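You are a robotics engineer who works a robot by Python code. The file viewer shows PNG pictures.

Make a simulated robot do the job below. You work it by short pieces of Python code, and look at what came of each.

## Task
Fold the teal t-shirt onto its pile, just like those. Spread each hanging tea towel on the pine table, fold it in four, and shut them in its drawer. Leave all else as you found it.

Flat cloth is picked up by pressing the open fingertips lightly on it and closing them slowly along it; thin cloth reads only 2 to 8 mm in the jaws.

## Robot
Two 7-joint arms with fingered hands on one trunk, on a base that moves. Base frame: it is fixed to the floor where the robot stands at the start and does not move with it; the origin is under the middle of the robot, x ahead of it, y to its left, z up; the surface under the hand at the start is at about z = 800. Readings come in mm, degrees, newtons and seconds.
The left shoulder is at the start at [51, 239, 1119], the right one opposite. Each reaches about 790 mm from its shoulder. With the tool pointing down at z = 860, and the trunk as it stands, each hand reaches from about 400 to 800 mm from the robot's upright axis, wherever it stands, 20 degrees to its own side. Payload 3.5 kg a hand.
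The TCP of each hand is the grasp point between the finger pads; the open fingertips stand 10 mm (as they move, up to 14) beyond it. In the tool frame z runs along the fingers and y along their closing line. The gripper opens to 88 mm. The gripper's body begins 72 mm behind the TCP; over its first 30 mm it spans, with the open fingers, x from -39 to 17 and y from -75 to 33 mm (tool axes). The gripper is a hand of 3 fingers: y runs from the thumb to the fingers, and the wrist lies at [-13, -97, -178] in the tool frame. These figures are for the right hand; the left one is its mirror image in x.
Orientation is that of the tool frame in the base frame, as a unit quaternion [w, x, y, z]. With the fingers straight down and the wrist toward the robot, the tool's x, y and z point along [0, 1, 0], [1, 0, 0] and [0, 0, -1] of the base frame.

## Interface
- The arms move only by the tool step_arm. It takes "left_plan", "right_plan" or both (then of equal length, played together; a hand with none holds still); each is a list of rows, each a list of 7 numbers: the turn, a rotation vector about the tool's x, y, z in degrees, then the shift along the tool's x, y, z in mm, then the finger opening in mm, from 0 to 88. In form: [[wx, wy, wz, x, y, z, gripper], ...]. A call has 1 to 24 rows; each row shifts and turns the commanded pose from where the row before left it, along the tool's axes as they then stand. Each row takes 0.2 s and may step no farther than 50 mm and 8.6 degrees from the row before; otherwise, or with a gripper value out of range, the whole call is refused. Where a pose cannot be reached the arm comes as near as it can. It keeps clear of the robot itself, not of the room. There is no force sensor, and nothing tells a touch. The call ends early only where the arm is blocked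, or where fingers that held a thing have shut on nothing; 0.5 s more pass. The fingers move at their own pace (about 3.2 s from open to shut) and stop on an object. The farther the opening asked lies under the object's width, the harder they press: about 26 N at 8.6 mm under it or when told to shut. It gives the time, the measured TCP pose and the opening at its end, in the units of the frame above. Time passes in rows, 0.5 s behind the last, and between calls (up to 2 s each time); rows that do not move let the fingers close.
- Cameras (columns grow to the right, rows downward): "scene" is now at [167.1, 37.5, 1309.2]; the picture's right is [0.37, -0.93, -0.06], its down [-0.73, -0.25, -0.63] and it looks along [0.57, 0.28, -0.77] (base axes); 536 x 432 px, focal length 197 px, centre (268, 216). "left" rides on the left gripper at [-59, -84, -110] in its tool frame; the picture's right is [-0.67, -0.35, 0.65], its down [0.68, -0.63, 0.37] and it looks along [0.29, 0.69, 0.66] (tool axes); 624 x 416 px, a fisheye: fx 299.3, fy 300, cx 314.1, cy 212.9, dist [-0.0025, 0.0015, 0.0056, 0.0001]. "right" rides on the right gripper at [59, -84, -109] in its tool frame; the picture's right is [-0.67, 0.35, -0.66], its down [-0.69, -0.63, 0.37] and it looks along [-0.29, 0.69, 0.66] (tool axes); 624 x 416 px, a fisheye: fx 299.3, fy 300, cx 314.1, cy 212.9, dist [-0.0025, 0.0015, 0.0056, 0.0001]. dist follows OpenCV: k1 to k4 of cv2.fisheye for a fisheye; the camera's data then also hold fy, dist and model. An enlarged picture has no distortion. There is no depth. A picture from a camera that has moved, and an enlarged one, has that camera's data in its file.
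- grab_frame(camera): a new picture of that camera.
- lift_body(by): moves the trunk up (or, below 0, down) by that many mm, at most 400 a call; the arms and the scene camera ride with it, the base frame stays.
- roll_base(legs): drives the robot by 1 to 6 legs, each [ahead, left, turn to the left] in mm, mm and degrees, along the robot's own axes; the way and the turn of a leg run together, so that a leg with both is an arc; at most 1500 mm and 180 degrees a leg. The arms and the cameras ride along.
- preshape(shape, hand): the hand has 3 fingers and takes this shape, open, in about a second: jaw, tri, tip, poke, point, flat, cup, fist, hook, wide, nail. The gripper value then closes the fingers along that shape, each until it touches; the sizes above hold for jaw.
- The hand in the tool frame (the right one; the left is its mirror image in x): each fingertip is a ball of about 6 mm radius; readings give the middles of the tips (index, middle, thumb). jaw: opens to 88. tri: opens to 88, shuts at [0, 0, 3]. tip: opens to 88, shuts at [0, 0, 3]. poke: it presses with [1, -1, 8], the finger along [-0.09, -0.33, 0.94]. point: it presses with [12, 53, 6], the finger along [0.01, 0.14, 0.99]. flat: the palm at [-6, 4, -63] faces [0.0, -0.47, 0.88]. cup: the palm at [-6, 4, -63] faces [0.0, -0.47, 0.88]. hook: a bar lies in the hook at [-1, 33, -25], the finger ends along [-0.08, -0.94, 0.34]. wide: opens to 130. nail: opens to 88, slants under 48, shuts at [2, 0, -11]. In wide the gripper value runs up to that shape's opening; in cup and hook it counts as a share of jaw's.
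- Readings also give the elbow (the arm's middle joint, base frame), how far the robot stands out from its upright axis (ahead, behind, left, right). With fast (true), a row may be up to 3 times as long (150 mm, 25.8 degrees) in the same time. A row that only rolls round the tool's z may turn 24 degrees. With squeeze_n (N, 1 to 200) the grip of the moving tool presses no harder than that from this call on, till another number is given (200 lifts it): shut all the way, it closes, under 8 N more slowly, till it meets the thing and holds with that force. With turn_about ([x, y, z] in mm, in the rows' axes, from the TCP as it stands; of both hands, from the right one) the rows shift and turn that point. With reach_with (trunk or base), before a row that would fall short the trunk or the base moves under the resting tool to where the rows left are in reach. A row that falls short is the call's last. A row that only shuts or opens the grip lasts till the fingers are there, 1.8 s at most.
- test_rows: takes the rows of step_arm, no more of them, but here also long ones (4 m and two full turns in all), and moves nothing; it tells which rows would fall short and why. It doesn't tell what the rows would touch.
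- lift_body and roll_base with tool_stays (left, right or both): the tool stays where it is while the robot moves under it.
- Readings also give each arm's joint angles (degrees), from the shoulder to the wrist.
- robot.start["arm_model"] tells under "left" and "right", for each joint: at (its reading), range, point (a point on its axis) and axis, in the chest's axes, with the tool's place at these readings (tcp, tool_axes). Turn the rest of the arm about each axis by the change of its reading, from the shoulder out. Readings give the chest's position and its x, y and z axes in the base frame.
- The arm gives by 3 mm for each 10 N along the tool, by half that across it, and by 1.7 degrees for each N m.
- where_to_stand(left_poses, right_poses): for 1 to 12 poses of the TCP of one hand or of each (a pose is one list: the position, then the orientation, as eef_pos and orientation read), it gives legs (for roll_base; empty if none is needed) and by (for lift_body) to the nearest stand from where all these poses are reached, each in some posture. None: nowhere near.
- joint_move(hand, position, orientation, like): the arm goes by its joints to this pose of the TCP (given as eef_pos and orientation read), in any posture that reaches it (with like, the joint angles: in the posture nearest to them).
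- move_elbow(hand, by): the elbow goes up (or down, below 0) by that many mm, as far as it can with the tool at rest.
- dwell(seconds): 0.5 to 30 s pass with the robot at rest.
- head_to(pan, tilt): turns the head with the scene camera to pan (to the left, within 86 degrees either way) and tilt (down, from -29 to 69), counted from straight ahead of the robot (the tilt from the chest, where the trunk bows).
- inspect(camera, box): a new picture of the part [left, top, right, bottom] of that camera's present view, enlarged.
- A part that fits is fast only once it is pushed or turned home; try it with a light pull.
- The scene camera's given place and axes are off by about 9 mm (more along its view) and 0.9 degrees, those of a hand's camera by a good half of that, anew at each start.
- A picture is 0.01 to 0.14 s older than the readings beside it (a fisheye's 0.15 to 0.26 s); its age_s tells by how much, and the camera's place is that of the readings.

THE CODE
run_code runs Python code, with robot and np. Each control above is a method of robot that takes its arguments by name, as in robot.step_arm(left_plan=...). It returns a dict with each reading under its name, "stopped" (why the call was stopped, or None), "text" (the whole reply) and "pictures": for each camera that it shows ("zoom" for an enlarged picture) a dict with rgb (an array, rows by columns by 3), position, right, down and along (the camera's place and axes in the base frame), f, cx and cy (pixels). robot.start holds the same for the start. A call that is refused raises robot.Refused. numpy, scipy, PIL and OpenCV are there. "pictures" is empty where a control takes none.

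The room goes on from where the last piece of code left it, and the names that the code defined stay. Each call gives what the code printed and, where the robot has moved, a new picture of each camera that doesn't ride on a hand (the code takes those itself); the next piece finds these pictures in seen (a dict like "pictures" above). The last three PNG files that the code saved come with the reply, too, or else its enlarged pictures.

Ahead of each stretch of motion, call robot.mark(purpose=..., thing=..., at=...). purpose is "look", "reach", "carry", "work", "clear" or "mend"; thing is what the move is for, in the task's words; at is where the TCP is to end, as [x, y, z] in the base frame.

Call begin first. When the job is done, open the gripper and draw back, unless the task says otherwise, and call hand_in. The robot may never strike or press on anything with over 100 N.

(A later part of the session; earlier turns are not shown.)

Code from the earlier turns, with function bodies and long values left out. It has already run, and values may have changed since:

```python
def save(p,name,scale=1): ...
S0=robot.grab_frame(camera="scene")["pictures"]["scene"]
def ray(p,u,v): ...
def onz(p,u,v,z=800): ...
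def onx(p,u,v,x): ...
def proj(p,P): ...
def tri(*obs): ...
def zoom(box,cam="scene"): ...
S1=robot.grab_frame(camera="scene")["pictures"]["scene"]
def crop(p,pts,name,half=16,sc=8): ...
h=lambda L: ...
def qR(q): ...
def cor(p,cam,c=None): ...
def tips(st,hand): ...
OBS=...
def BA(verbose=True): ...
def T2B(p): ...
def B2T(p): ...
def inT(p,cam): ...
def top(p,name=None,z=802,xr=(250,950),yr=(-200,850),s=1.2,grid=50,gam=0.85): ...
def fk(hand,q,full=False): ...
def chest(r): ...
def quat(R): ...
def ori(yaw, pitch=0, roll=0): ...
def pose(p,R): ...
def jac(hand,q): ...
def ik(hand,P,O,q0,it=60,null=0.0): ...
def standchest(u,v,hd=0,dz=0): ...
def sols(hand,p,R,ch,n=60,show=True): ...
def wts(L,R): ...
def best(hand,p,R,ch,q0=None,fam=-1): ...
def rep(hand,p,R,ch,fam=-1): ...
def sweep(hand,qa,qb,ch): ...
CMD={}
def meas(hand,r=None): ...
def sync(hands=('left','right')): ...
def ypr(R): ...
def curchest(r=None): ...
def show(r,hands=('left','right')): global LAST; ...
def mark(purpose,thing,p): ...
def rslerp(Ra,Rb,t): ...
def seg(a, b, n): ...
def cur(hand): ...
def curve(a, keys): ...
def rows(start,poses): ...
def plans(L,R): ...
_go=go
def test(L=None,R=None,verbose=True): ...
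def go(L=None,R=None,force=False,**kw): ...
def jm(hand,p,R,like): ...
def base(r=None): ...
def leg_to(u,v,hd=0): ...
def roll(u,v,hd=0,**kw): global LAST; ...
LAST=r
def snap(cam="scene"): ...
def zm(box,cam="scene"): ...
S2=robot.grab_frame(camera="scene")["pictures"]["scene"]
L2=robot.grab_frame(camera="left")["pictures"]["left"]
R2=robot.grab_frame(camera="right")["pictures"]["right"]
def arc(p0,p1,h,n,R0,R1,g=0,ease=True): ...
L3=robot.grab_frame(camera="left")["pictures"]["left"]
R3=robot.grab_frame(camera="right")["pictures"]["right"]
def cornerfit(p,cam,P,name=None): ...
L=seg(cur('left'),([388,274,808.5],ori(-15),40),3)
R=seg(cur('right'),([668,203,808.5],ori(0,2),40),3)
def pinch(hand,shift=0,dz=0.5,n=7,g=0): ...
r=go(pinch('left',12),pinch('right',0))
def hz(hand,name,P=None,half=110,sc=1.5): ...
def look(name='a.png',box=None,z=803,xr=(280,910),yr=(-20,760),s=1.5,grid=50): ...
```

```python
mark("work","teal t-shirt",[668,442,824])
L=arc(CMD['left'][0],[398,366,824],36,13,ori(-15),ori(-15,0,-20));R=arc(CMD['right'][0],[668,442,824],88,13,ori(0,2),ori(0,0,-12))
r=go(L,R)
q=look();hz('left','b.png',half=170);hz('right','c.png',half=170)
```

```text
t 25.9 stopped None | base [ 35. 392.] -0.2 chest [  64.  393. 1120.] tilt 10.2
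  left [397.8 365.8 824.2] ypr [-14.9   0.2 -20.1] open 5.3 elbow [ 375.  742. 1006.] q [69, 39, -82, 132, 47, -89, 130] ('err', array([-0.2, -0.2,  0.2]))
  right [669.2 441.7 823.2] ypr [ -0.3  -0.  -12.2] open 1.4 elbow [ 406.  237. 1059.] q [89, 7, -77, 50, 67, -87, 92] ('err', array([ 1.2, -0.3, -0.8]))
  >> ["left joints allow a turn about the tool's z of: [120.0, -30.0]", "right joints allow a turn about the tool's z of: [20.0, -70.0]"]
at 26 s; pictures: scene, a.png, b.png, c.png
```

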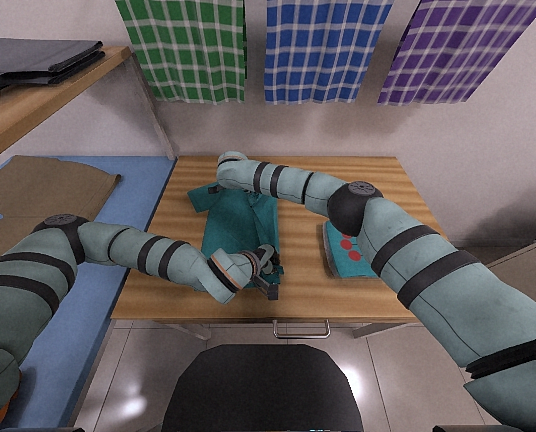

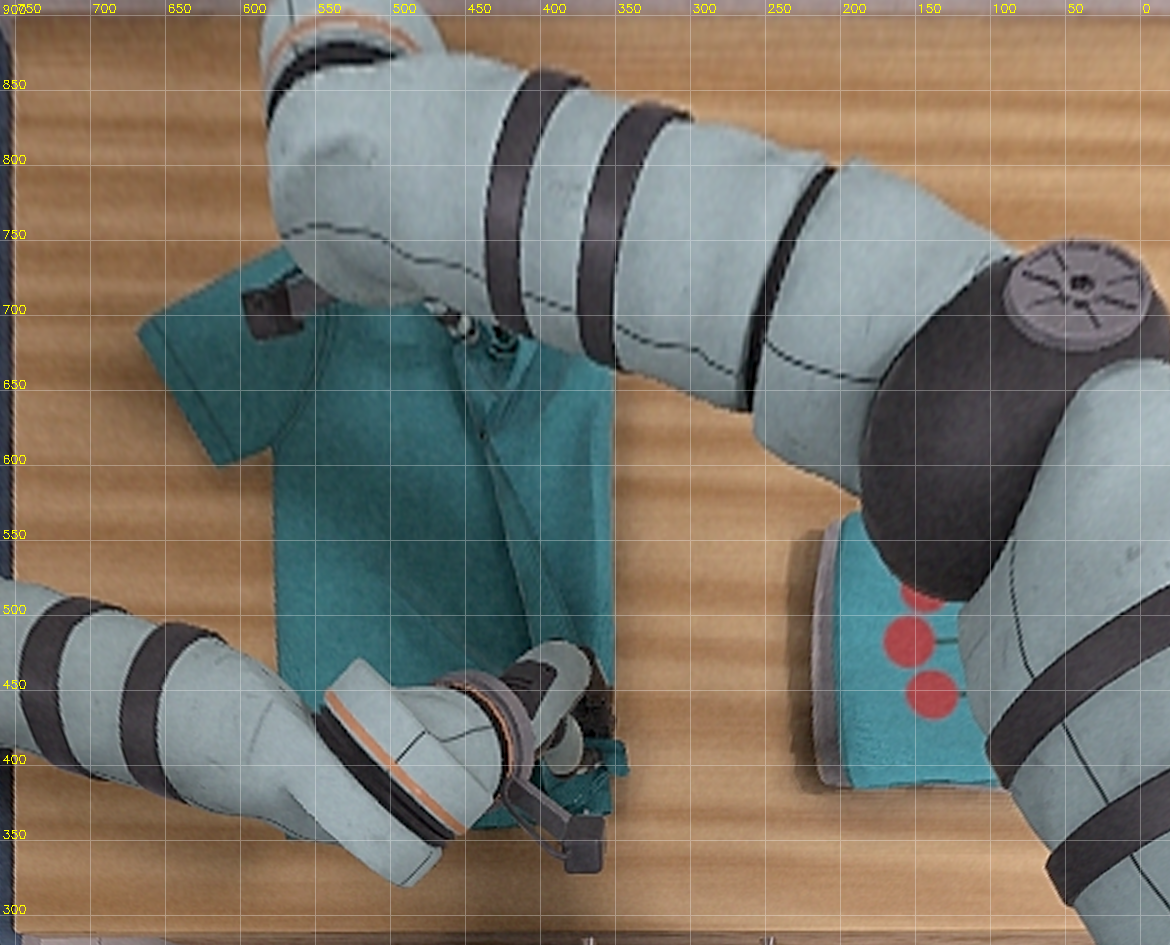

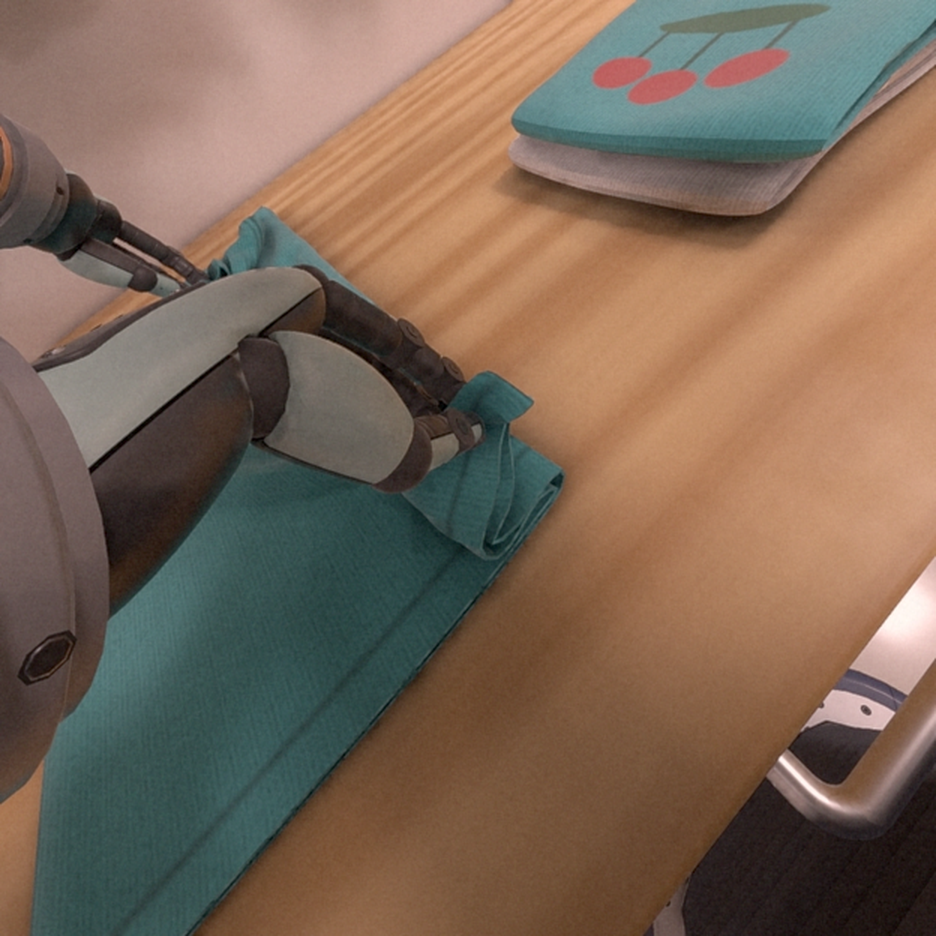

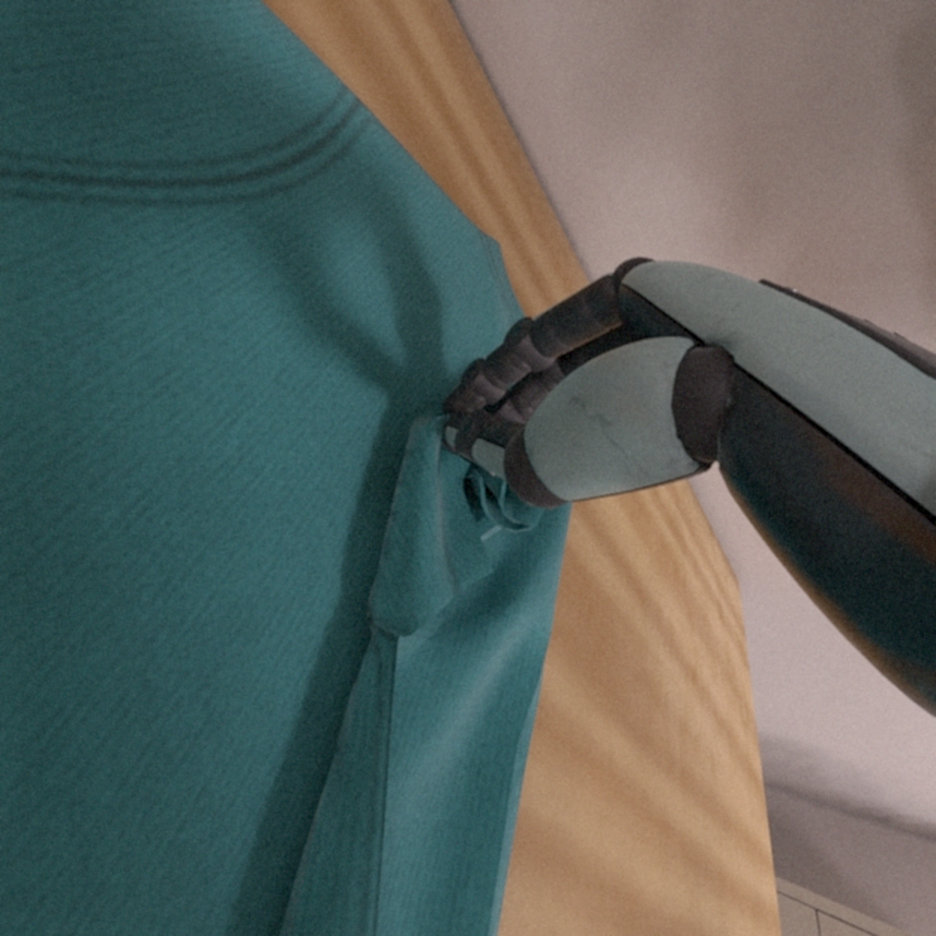

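```python
ch=curchest()
for R_ in (ori(-15,0,-70),ori(-10,0,-60),ori(-15,10,-70),ori(-25,0,-70)):
    rep('left',[398,355,826],R_,ch)
for R_ in (ori(0,0,-30),ori(-10,15,-30),ori(0,20,-35),ori(0,25,-45)):
    rep('right',[664,390,826],R_,ch)
L=curve(cur('left'),[(6,[398,330,846],ori(-15,0,-45),0),(6,[396,356,826],ori(-15,0,-70),0)])
R=curve(cur('right'),[(6,[668,335,900],ori(0,5,-15),0),(6,[666,394,826],ori(0,15,-32),0)])
test(L,R)
def simulate(hand,ps,q=None,ch=None,every=3):
    c,C=ch or curchest();q=LAST[hand+'_joint angles'] if q is None else q
    for i,(p,R_,g) in enumerate(ps):
        q,e,pts=ik(hand,C.T@(np.array(p)-c),C.T@R_,q,it=25)
        if i%every==every-1 or i==len(ps)-1: print('  ',hand,i,np.round(q).astype(int).tolist(),'e',round(e,1),'elbow',(C@pts[3]+c).round(),'wrist',(C@pts[5]+c).round())
    return q
simulate('left',L);simulate('right',R)
```

```text
left [398, 355, 826] [3, 6, -20, 117, 75, -64, 42] margin 27 elbow [89, 652, 813] wrist [349, 546, 875] 7
left [398, 355, 826] [9, 19, -33, 124, 50, -56, 66] margin 20 elbow [125, 714, 824] wrist [330, 530, 904] 7
left [398, 355, 826] [0, 5, -20, 116, 80, -57, 24] margin 28 elbow [77, 650, 813] wrist [342, 547, 857] 7
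left [398, 355, 826] [14, 21, -29, 112, 87, -55, 40] margin 32 elbow [157, 724, 830] wrist [383, 551, 875] 7
right [664, 390, 826] [91, 6, -84, 48, 71, -99, 90] margin 29 elbow [406, 242, 1062] wrist [567, 468, 986] 7
right [664, 390, 826] [87, 1, -83, 45, 60, -110, 110] margin 24 elbow [393, 260, 1038] wrist [544, 490, 956] 7
right [664, 390, 826] [83, 4, -83, 55, 49, -111, 108] margin 27 elbow [395, 238, 1022] wrist [520, 482, 937] 7
right [664, 390, 826] [83, -5, -86, 39, 44, -113, 108] margin 18 elbow [373, 283, 1012] wrist [519, 507, 907] 7
left rows 12 max step 12.3 max turn 4.2
right rows 12 max step 37.8 max turn 3.3
every row is in reach
   left 2 [65, 41, -78, 130, 40, -74, 128] e 0.0 elbow [366. 753. 995.] wrist [332. 467. 983.]
   left 5 [58, 43, -75, 129, 30, -58, 127] e 0.0 elbow [343. 772. 975.] wrist [339. 485. 963.]
   left 8 [49, 46, -72, 126, 18, -38, 126] e 0.0 elbow [307. 796. 951.] wrist [344. 512. 926.]
   left 11 [37, 47, -66, 119, 6, -16, 124] e 0.0 elbow [257. 815. 924.] wrist [347. 547. 875.]
   right 2 [89, 25, -75, 73, 71, -97, 97] e 0.0 elbow [ 423.  146. 1085.] wrist [ 564.  394. 1052.]
   right 5 [90, 31, -75, 80, 71, -99, 99] e 0.0 elbow [ 422.  117. 1095.] wrist [ 556.  369. 1066.]
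   right 8 [90, 24, -80, 76, 66, -106, 105] e 0.0 elbow [ 423.  151. 1084.] wrist [ 543.  407. 1030.]
   right 11 [88, 6, -88, 55, 58, -105, 106] e 0.0 elbow [ 403.  238. 1046.] wrist [532. 478. 953.]
at 26 s; pictures: scene
```

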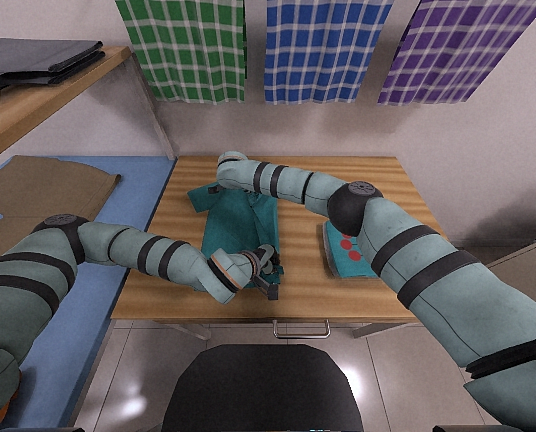

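```python
mark("mend","teal t-shirt",[666,394,826])
L=curve(cur('left'),[(7,[398,322,846],ori(-15,0,-48),0)])
R=curve(cur('right'),[(7,[668,325,898],ori(0,5,-18),0)])
r=go(L,R)
q=look();hz('left','b.png',half=170);hz('right','c.png',half=170)
```

```text
t 27.8 stopped None | base [ 35. 392.] -0.2 chest [  64.  393. 1120.] tilt 10.2
  left [397.8 321.8 846.3] ypr [-14.9   0.2 -48.2] open 5.3 elbow [337. 769. 966.] q [57, 42, -75, 128, 27, -56, 128] ('err', array([-0.2, -0.2,  0.3]))
  right [668.3 324.7 897.5] ypr [ -0.1   5.1 -18.2] open 1.4 elbow [ 419.  115. 1093.] q [89, 31, -75, 81, 70, -103, 99] ('err', array([ 0.3, -0.3, -0.5]))
  >> ["left joints allow a turn about the tool's z of: [150.0, -50.0]", "right joints allow a turn about the tool's z of: [70.0, -100.0]"]
at 28 s; pictures: scene, a.png, b.png, c.png
```

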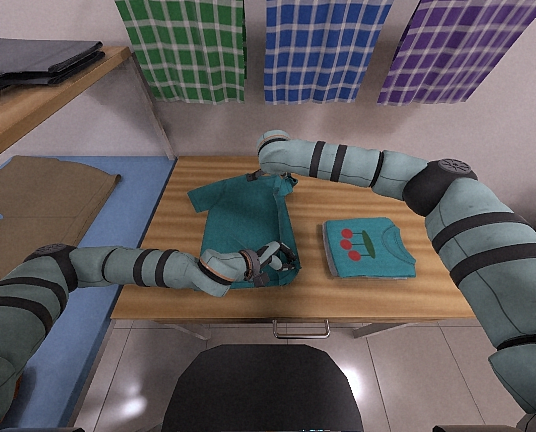

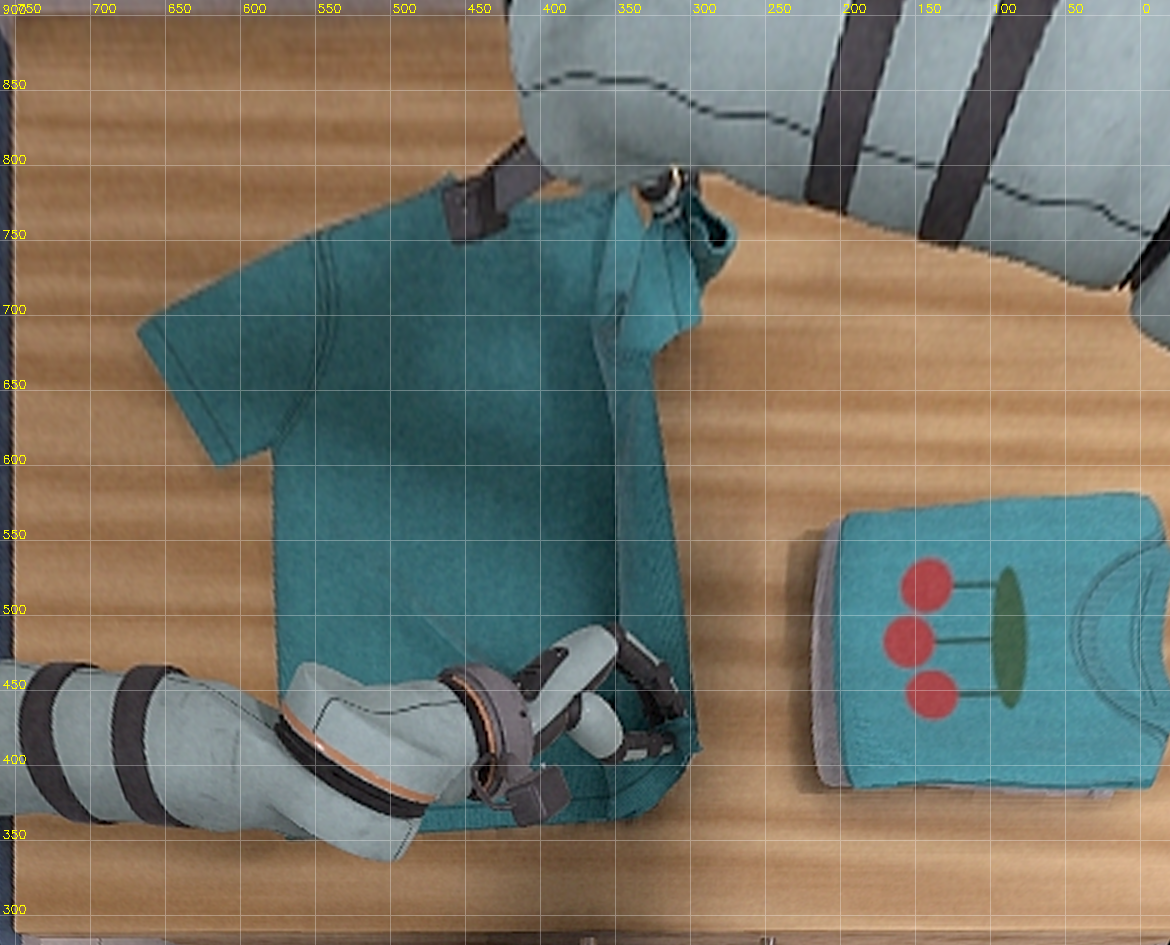

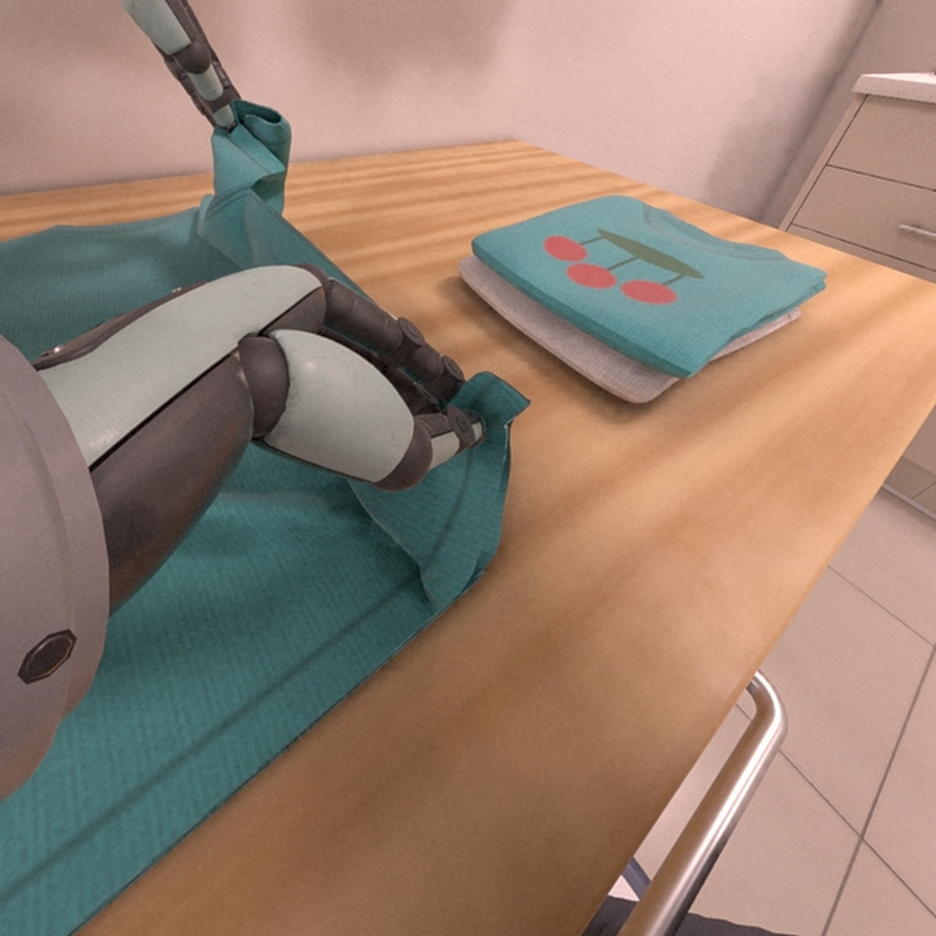

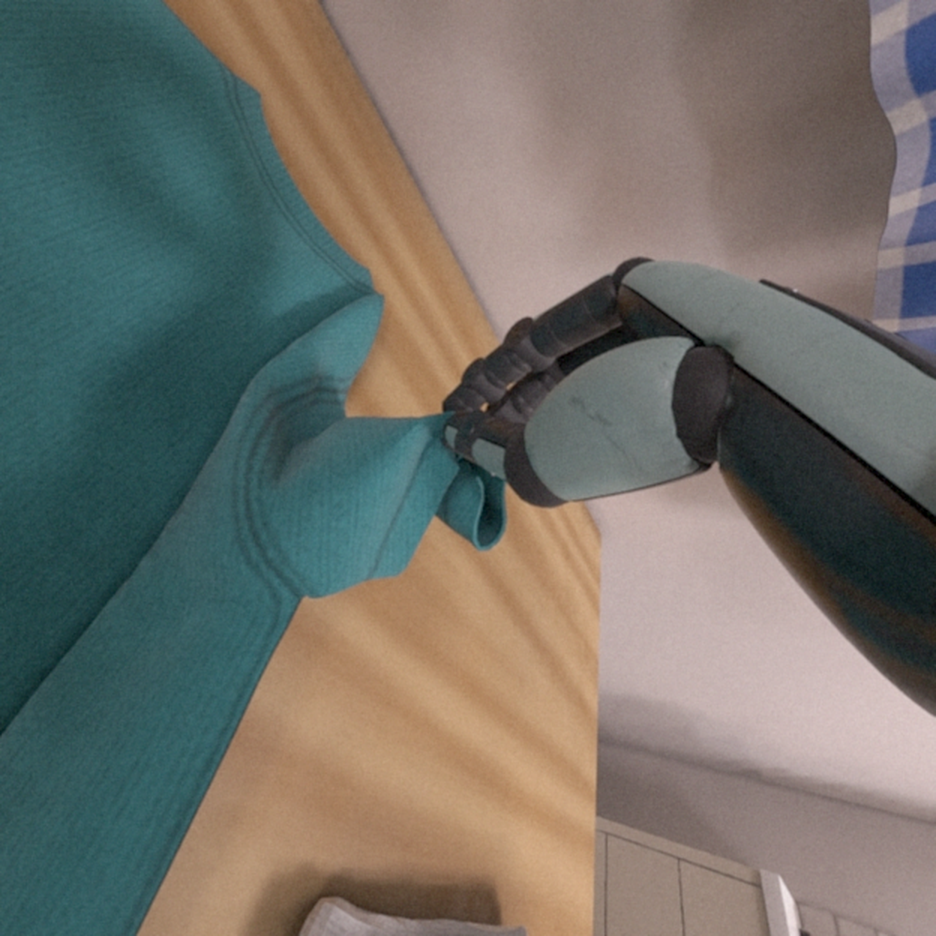

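```python
mark("work","teal t-shirt",[666,394,826])
L=curve(cur('left'),[(3,[397,338,840],ori(-15,0,-57),0),(4,[396,352,826],ori(-15,0,-65),0)])
R=curve(cur('right'),[(3,[667,368,868],ori(0,10,-26),0),(4,[666,394,826],ori(0,15,-32),0)])
r=go(L,R)
q=look();hz('left','b.png',half=170);hz('right','c.png',half=170)
```

```text
t 30.0 stopped None | base [ 35. 392.] -0.2 chest [  64.  394. 1119.] tilt 10.2
  left [395.4 351.9 826.4] ypr [-14.9   0.2 -65.1] open 5.0 elbow [269. 813. 931.] q [40, 47, -68, 122, 10, -24, 124] ('err', array([-0.6, -0.1,  0.4]))
  right [666.4 394.2 824.6] ypr [  0.1  15.  -32.3] open 1.4 elbow [ 403.  236. 1045.] q [88, 6, -87, 56, 58, -106, 107] ('err', array([ 0.4,  0.2, -1.4]))
  >> ["left joints allow a turn about the tool's z of: [120.0, -70.0]", "right joints allow a turn about the tool's z of: [20.0, -100.0]"]
at 30 s; pictures: scene, a.png, b.png, c.png
```

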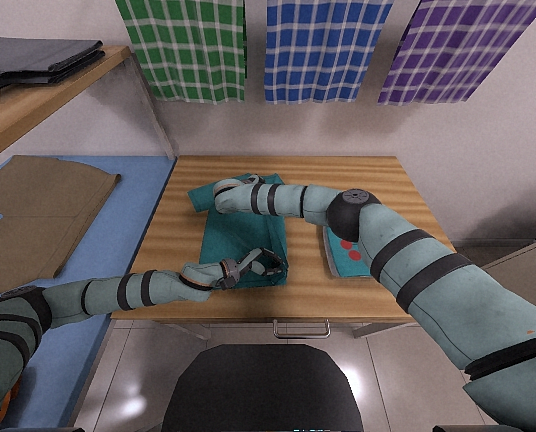

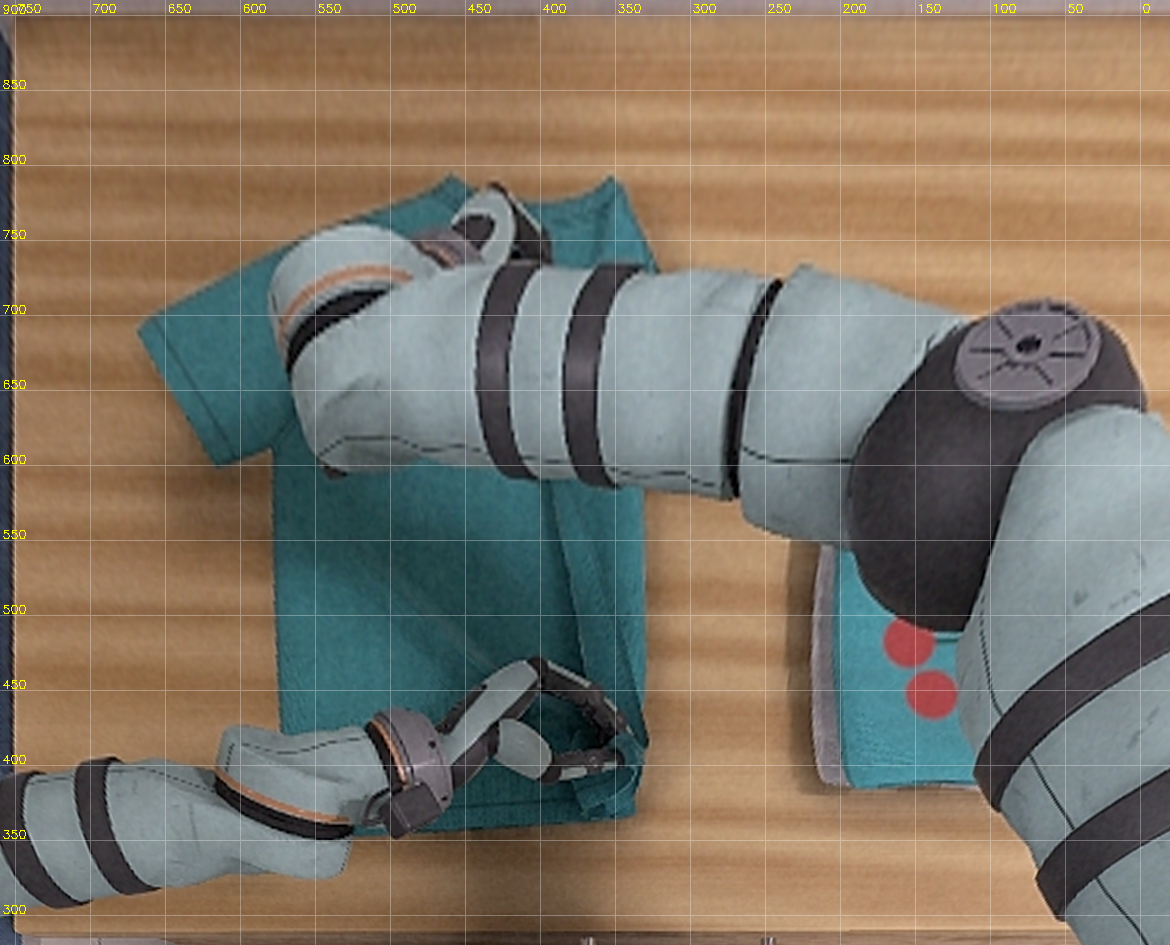

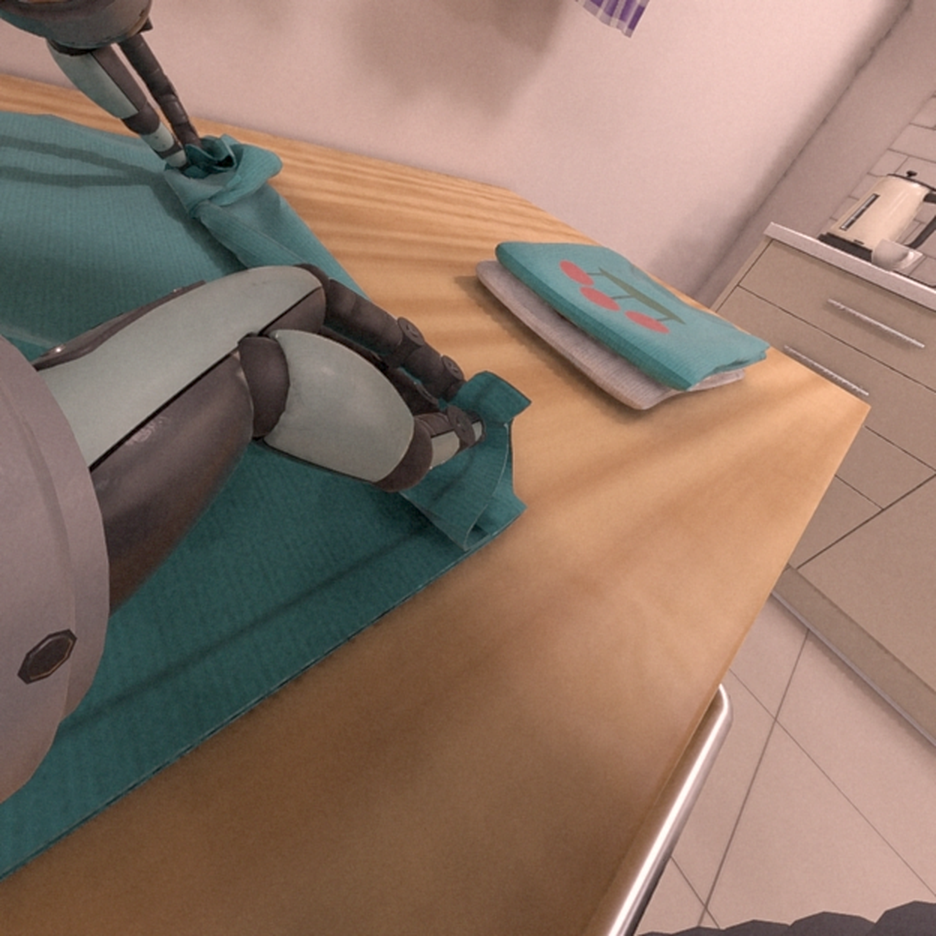

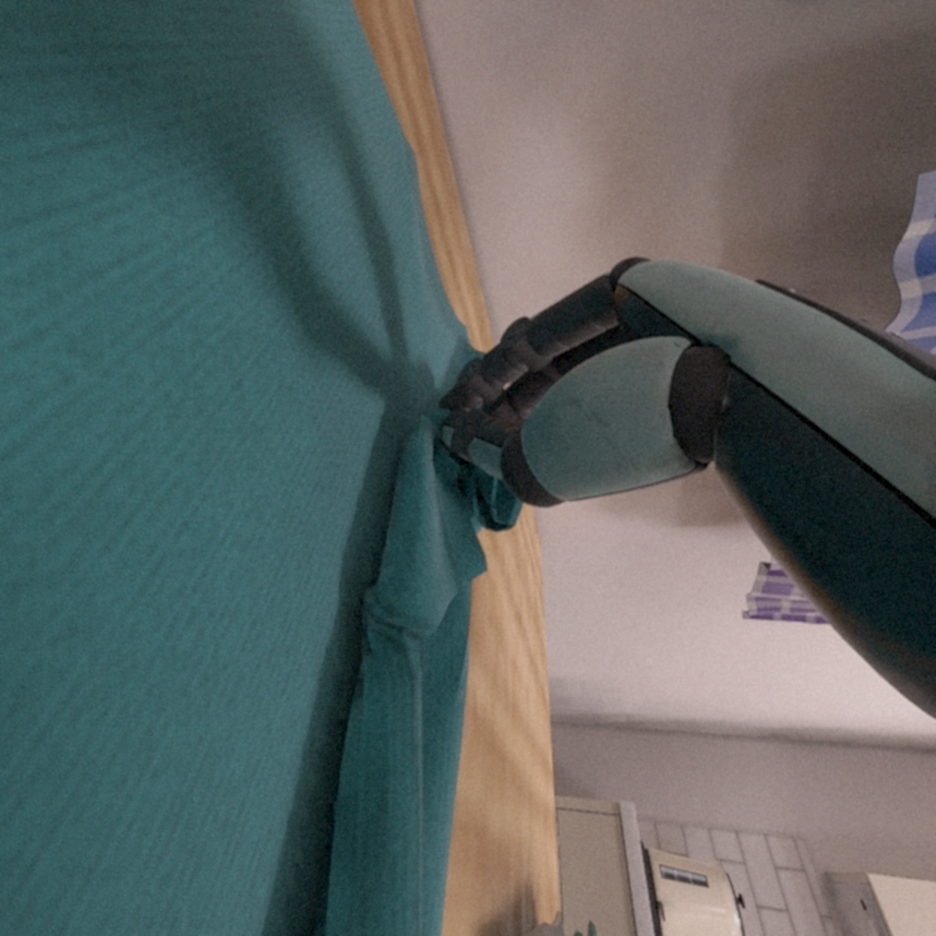

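```python
mark("clear","teal t-shirt",[660,440,900])
L=curve(cur('left'),[(2,[396,364,826],ori(-15,0,-65),14),(3,[396,372,828],ori(-15,0,-65),30),(8,[420,430,900],ori(-15,0,-25),40)])
R=curve(cur('right'),[(2,[666,406,826],ori(0,15,-32),14),(3,[666,412,830],ori(0,15,-30),30),(8,[620,400,915],ori(15,5,0),40)])
r=go(L,R)
q=look();hz('left','b.png',P=[400,370,805],half=170);hz('right','c.png',P=[660,390,805],half=170)
```

```text
t 34.0 stopped stopped in row 13 (left hand): the arm was blocked; the commanded pose is now the measured one | base [ 35. 392.] -0.2 chest [  64.  394. 1120.] tilt 10.2
  left [413.5 419.8 885.2] ypr [-14.7   0.2 -29.9] open 38.9 elbow [ 342.  826. 1063.] q [69, 60, -74, 140, 49, -68, 123] ('err', array([ -6.5, -10.2, -14.8]))
  right [628.7 402.8 899.1] ypr [13.2  5.7 -4.1] open 39.8 elbow [ 418.  106. 1091.] q [88, 33, -74, 91, 66, -86, 95] ('err', array([  8.7,   2.8, -15.9]))
  >> ["left joints allow a turn about the tool's z of: [150.0, -40.0]", "right joints allow a turn about the tool's z of: [70.0, -110.0]", 'stopped in row 13 (left hand): the arm was blocked; the commanded pose is now the measured one']
Traceback (most recent call last):
  File "code29", line 4, in <module>
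    r=go(L,R)
  File "code17", line 15, in go
    return _go(L,R,**kw)
  File "code16", line 46, in go
    show(r);sync(list(P));raise RuntimeError('stopped: '+str(r['stopped']))
                          ^^^^^^^^^^^^^^^^^^^^^^^^^^^^^^^^^^^^^^^^^^^^^^^^^
RuntimeError: stopped: stopped in row 13 (left hand): the arm was blocked; the commanded pose is now the measured one
at 34 s; pictures: scene
```

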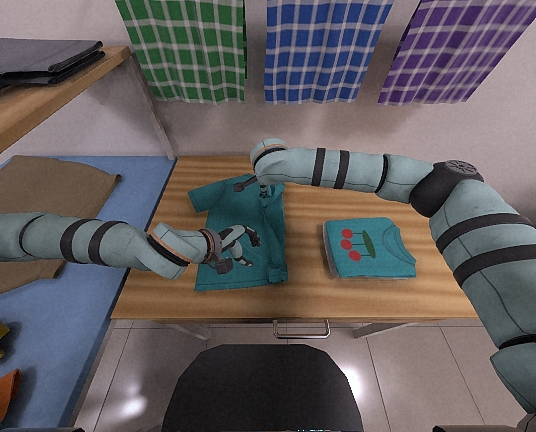

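```python
q=look();z=zm([0,0,200,200]);save(z,'b.png',1.5);hz('left','c.png',P=[450,350,805],half=170)
s2=inT(S2,'scene')
print(tri((s2,127,48),(inT(S0,'scene'),243/2,104/2),(inT(S1,'scene'),416/2,466/2)))
```

```text
(array([ 821.1,  728. , 1175.1]), [2.5, 6.2, 8.5])
at 34 s; pictures: a.png, b.png, c.png
```

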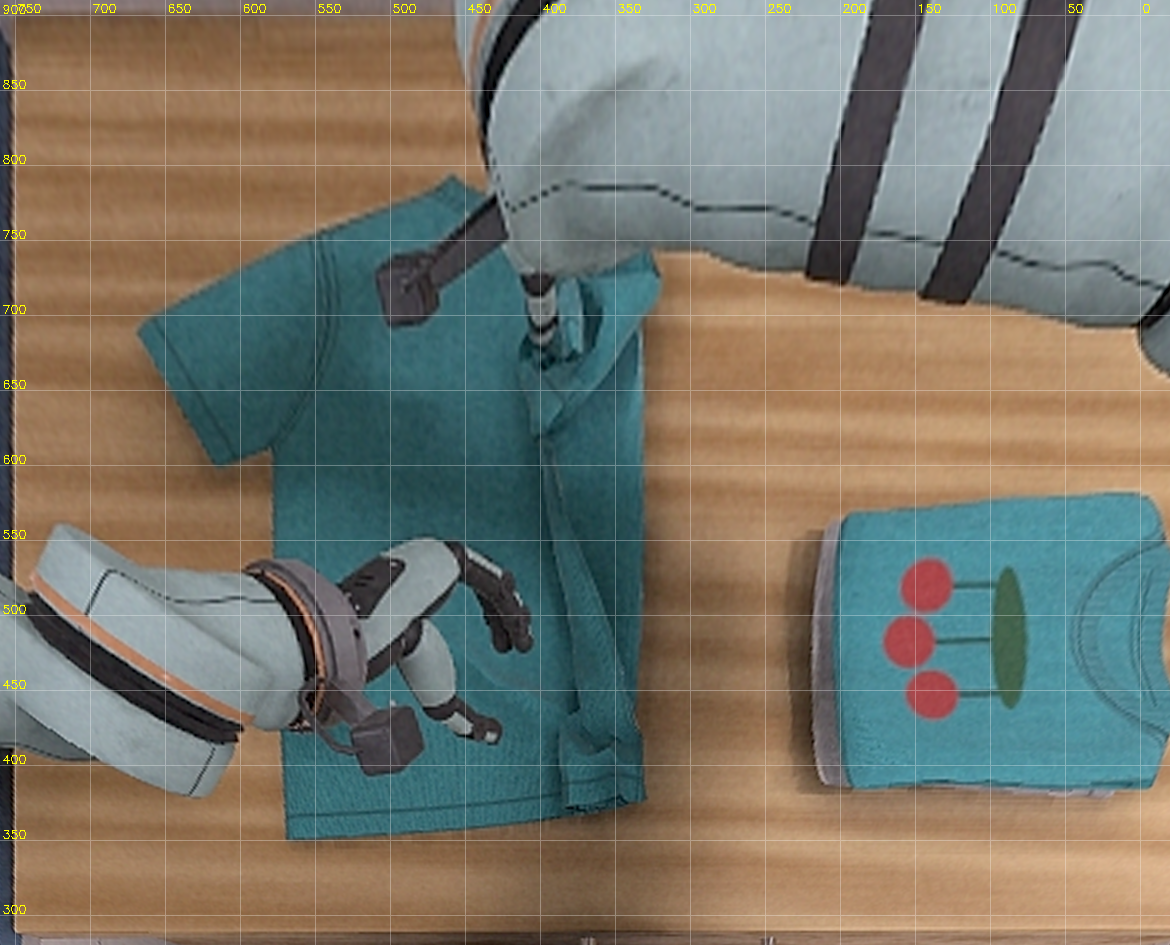

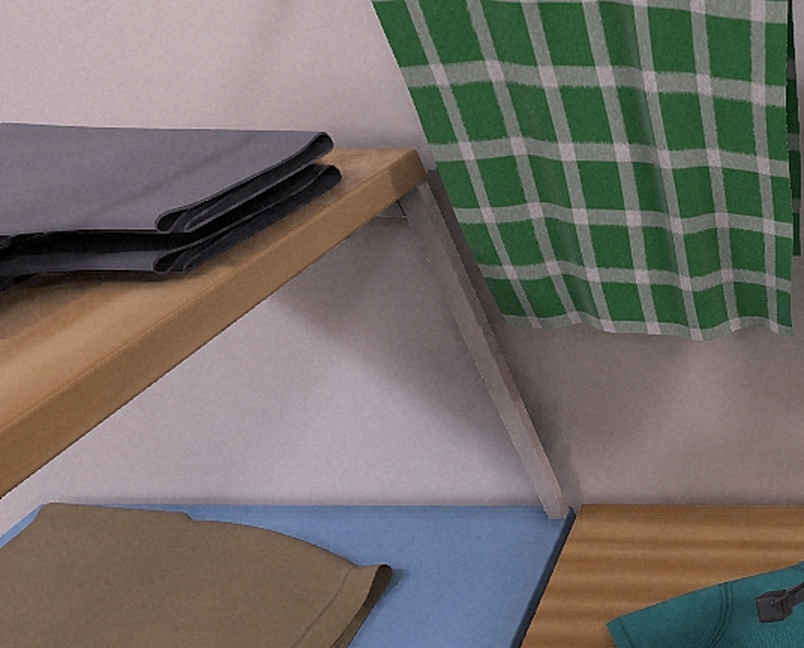

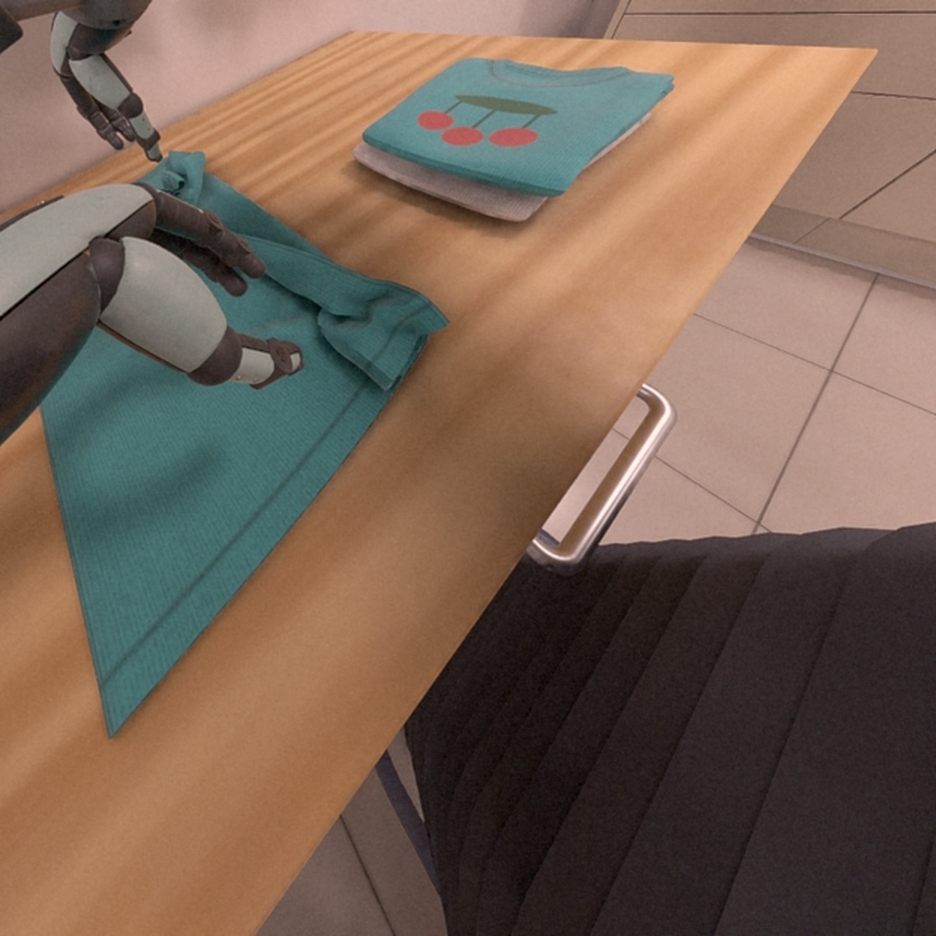

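```python
zz=zm([0,0,200,200])
print('post foot',onz(zz,560/1.5,519/1.5,797).round(),'blue corner',onz(zz,572/1.5,507/1.5,797).round())
for U in (885,900): print(U,onx(zz,416/1.5,151/1.5,U).round(),onx(zz,428/1.5,182/1.5,U).round())
BOX={'table':([289,-163,700],[905,755,801]),'pile':([374,-10,800],[560,218,838]),'shelf':([-700,762,1128],[905,1200,1240]),'blue':([-700,758,700],[905,1400,825]),
     'wall':([905,-2000,0],[1500,2000,2500]),'post':([870,762,800],[905,800,1130]),'rail':([805,-260,1288],[905,775,1314]),'handle':([250,225,700],[291,370,750])}
def bd(P,b):
    d=np.maximum(np.maximum(np.array(b[0])-P,P-np.array(b[1])),0);return np.linalg.norm(d,axis=-1)
def spheres(hand,q,ch):
    c,C=ch;P,O,pts,_=fk(hand,q,True);pts=pts@C.T+c;P=C@P+c;O=C@O;m=1 if hand=='right' else -1
    S=[(pts[1]*(1-t)+pts[3]*t,65,'upper') for t in np.linspace(.2,1,5)]+[(pts[3]*(1-t)+pts[5]*t,50,'fore') for t in np.linspace(.25,1,4)]
    S+=[(pts[5],58,'wrist'),(pts[6],48,'wrist'),(P+O@[59*m,-84,-112],24,'cam'),(P+O@[-13*m,-40,-102],38,'palm')]
    return S
def clear(hand,q,ch):
    w=(1e9,)
    for P,r,n in spheres(hand,q,ch):
        for k,b in BOX.items():
            d=bd(P,b)-r
            if d<w[0]: w=(round(float(d)),n,k)
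    return w
def predict(L=None,R=None,verbose=True,ch=None,q0=None):
    P,n=plans(L,R);ch=ch or curchest();c,C=ch;ok=True;Q={}
    for hd,ps in P.items():
        q=(q0 or {}).get(hd,LAST[hd+'_joint angles']);W={};emax=0;Q[hd]=[];dq=0
        for i,(p,R_,g) in enumerate(ps):
            qn,e,pts=ik(hd,C.T@(np.array(p)-c),C.T@R_,q,it=25);emax=max(emax,e);dq=max(dq,np.abs(qn-q).max());q=qn;Q[hd].append(q)
            for Pp,r,nm in spheres(hd,q,ch):
                for k,b in BOX.items():
                    d=bd(Pp,b)-r
                    if d<W.get(k,(1e9,))[0]: W[k]=(round(float(d)),nm,i)
        bad={k:v for k,v in W.items() if v[0]<(25 if k in('shelf','blue') else 8)}
        if verbose or bad: print(hd,'end q',np.round(q).astype(int).tolist(),'elbow',(C@pts[3]+c).round(),'ik err',round(emax,1),'max dq',round(dq),'clear',{k:v for k,v in W.items() if v[0]<70})
        ok&=not bad
    if len(Q)==2:
        dm=min((np.linalg.norm(a[0]-b[0])-a[1]-b[1],a[2],b[2],i) for i in range(n) for a in spheres('left',Q['left'][i],ch) for b in spheres('right',Q['right'][i],ch))
        if verbose or dm[0]<5: print('arm-arm',round(dm[0]),dm[1:])
    predict.Q=Q
    return ok
def go(L=None,R=None,force=False,**kw):
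    if not force:
        if not predict(L,R,False): raise RuntimeError('too near the room, not moved')
        if not test(L,R,False): raise RuntimeError('dry run failed, not moved')
    return _go(L,R,**kw)
print(clear('left',LAST['left_joint angles'],curchest()))
z=hz('right','a.png',P=[680,380,810],half=130)
z=zm([235,170,305,295]);save(z,'b.png',2)
z=hz('left','c.png',P=[400,360,810],half=70)
```

```text
post foot [878. 776. 797.] blue corner [903. 767. 797.]
885 [ 885.  759. 1160.] [ 885.  760. 1140.]
900 [ 900.  767. 1157.] [ 900.  769. 1136.]
(-21, 'upper', 'shelf')
at 34 s; pictures: a.png, b.png, c.png
```

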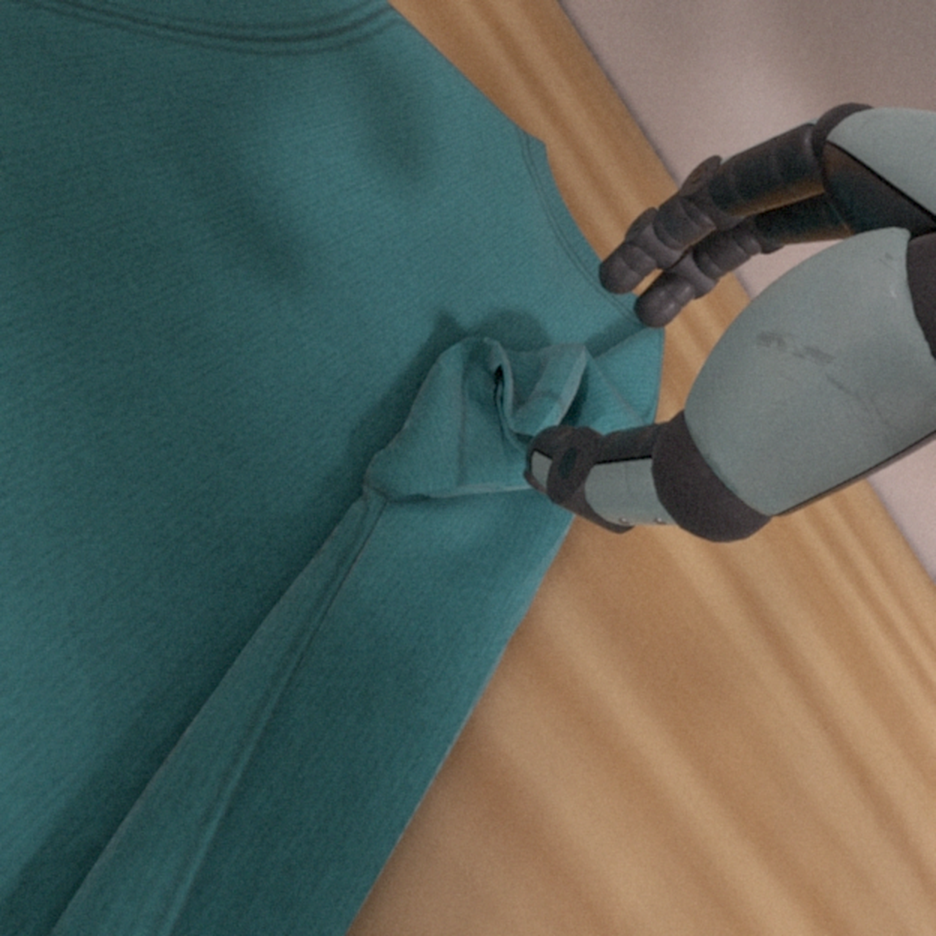

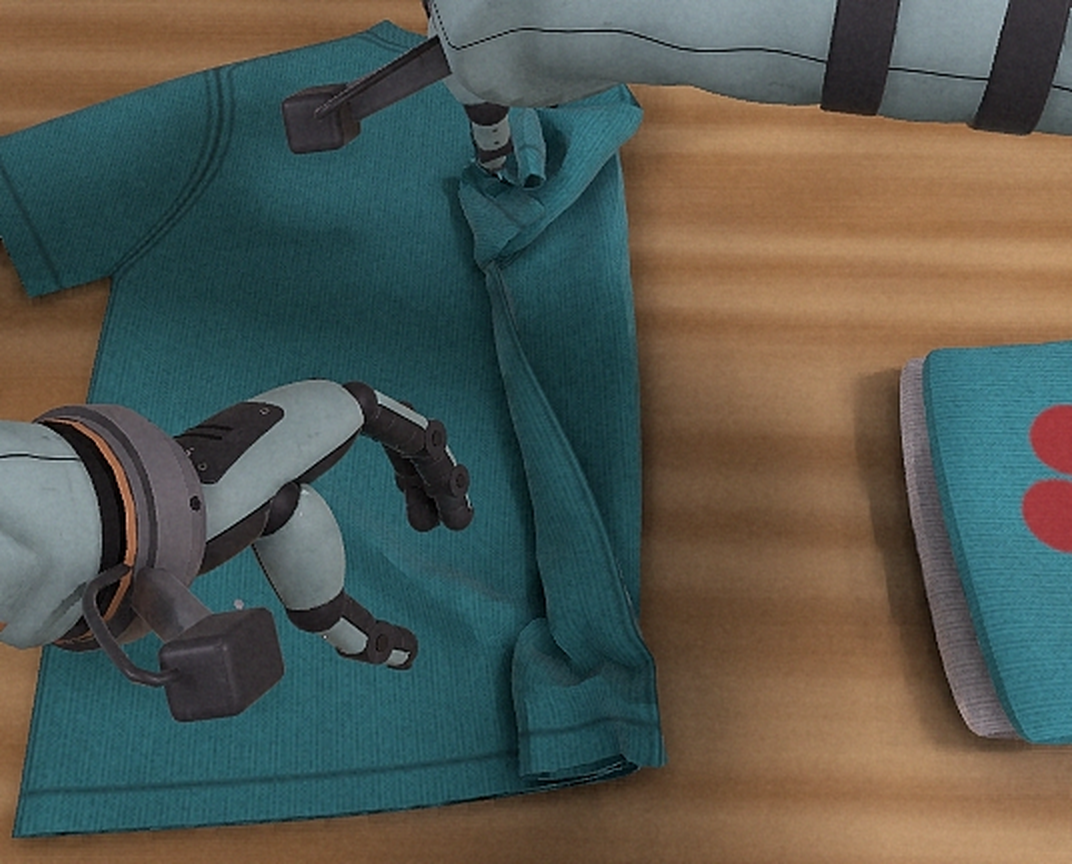

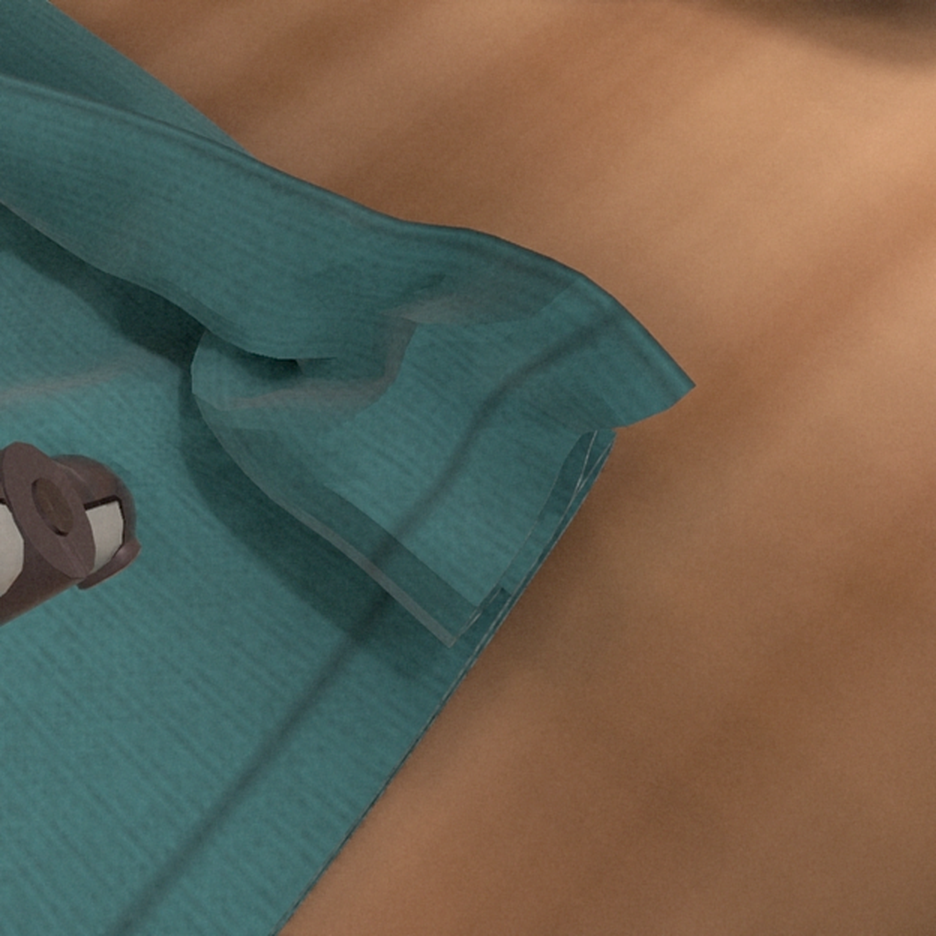

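```python
BOX['shelf']=([-700,765,1134],[905,1200,1240])
zr=hz('right','a.png',P=[680,380,810],half=60)
zs=zm([235,170,305,295]);zl=hz('left','c.png',P=[400,360,810],half=70)
print('hem corner',tri((zs,664/2,765/2),(zl,695/1.5,385/1.5)))
print('upper fold at hem',tri((zs,521/2,780/2),(zl,450/1.5,645/1.5)))
print('lower fold at hem',tri((zs,638/2,766/2),(zl,614/1.5,432/1.5)))
zl2=hz('left','b.png',P=[690,380,815],half=40)
```

```text
hem corner (array([366.7, 333.9, 830.3]), [0.4, 0.4])
upper fold at hem (array([367.8, 384.5, 812.7]), [0.2, 0.2])
lower fold at hem (array([371.6, 341.7, 817.5]), [0.5, 0.5])
at 34 s; pictures: a.png, c.png, b.png
```

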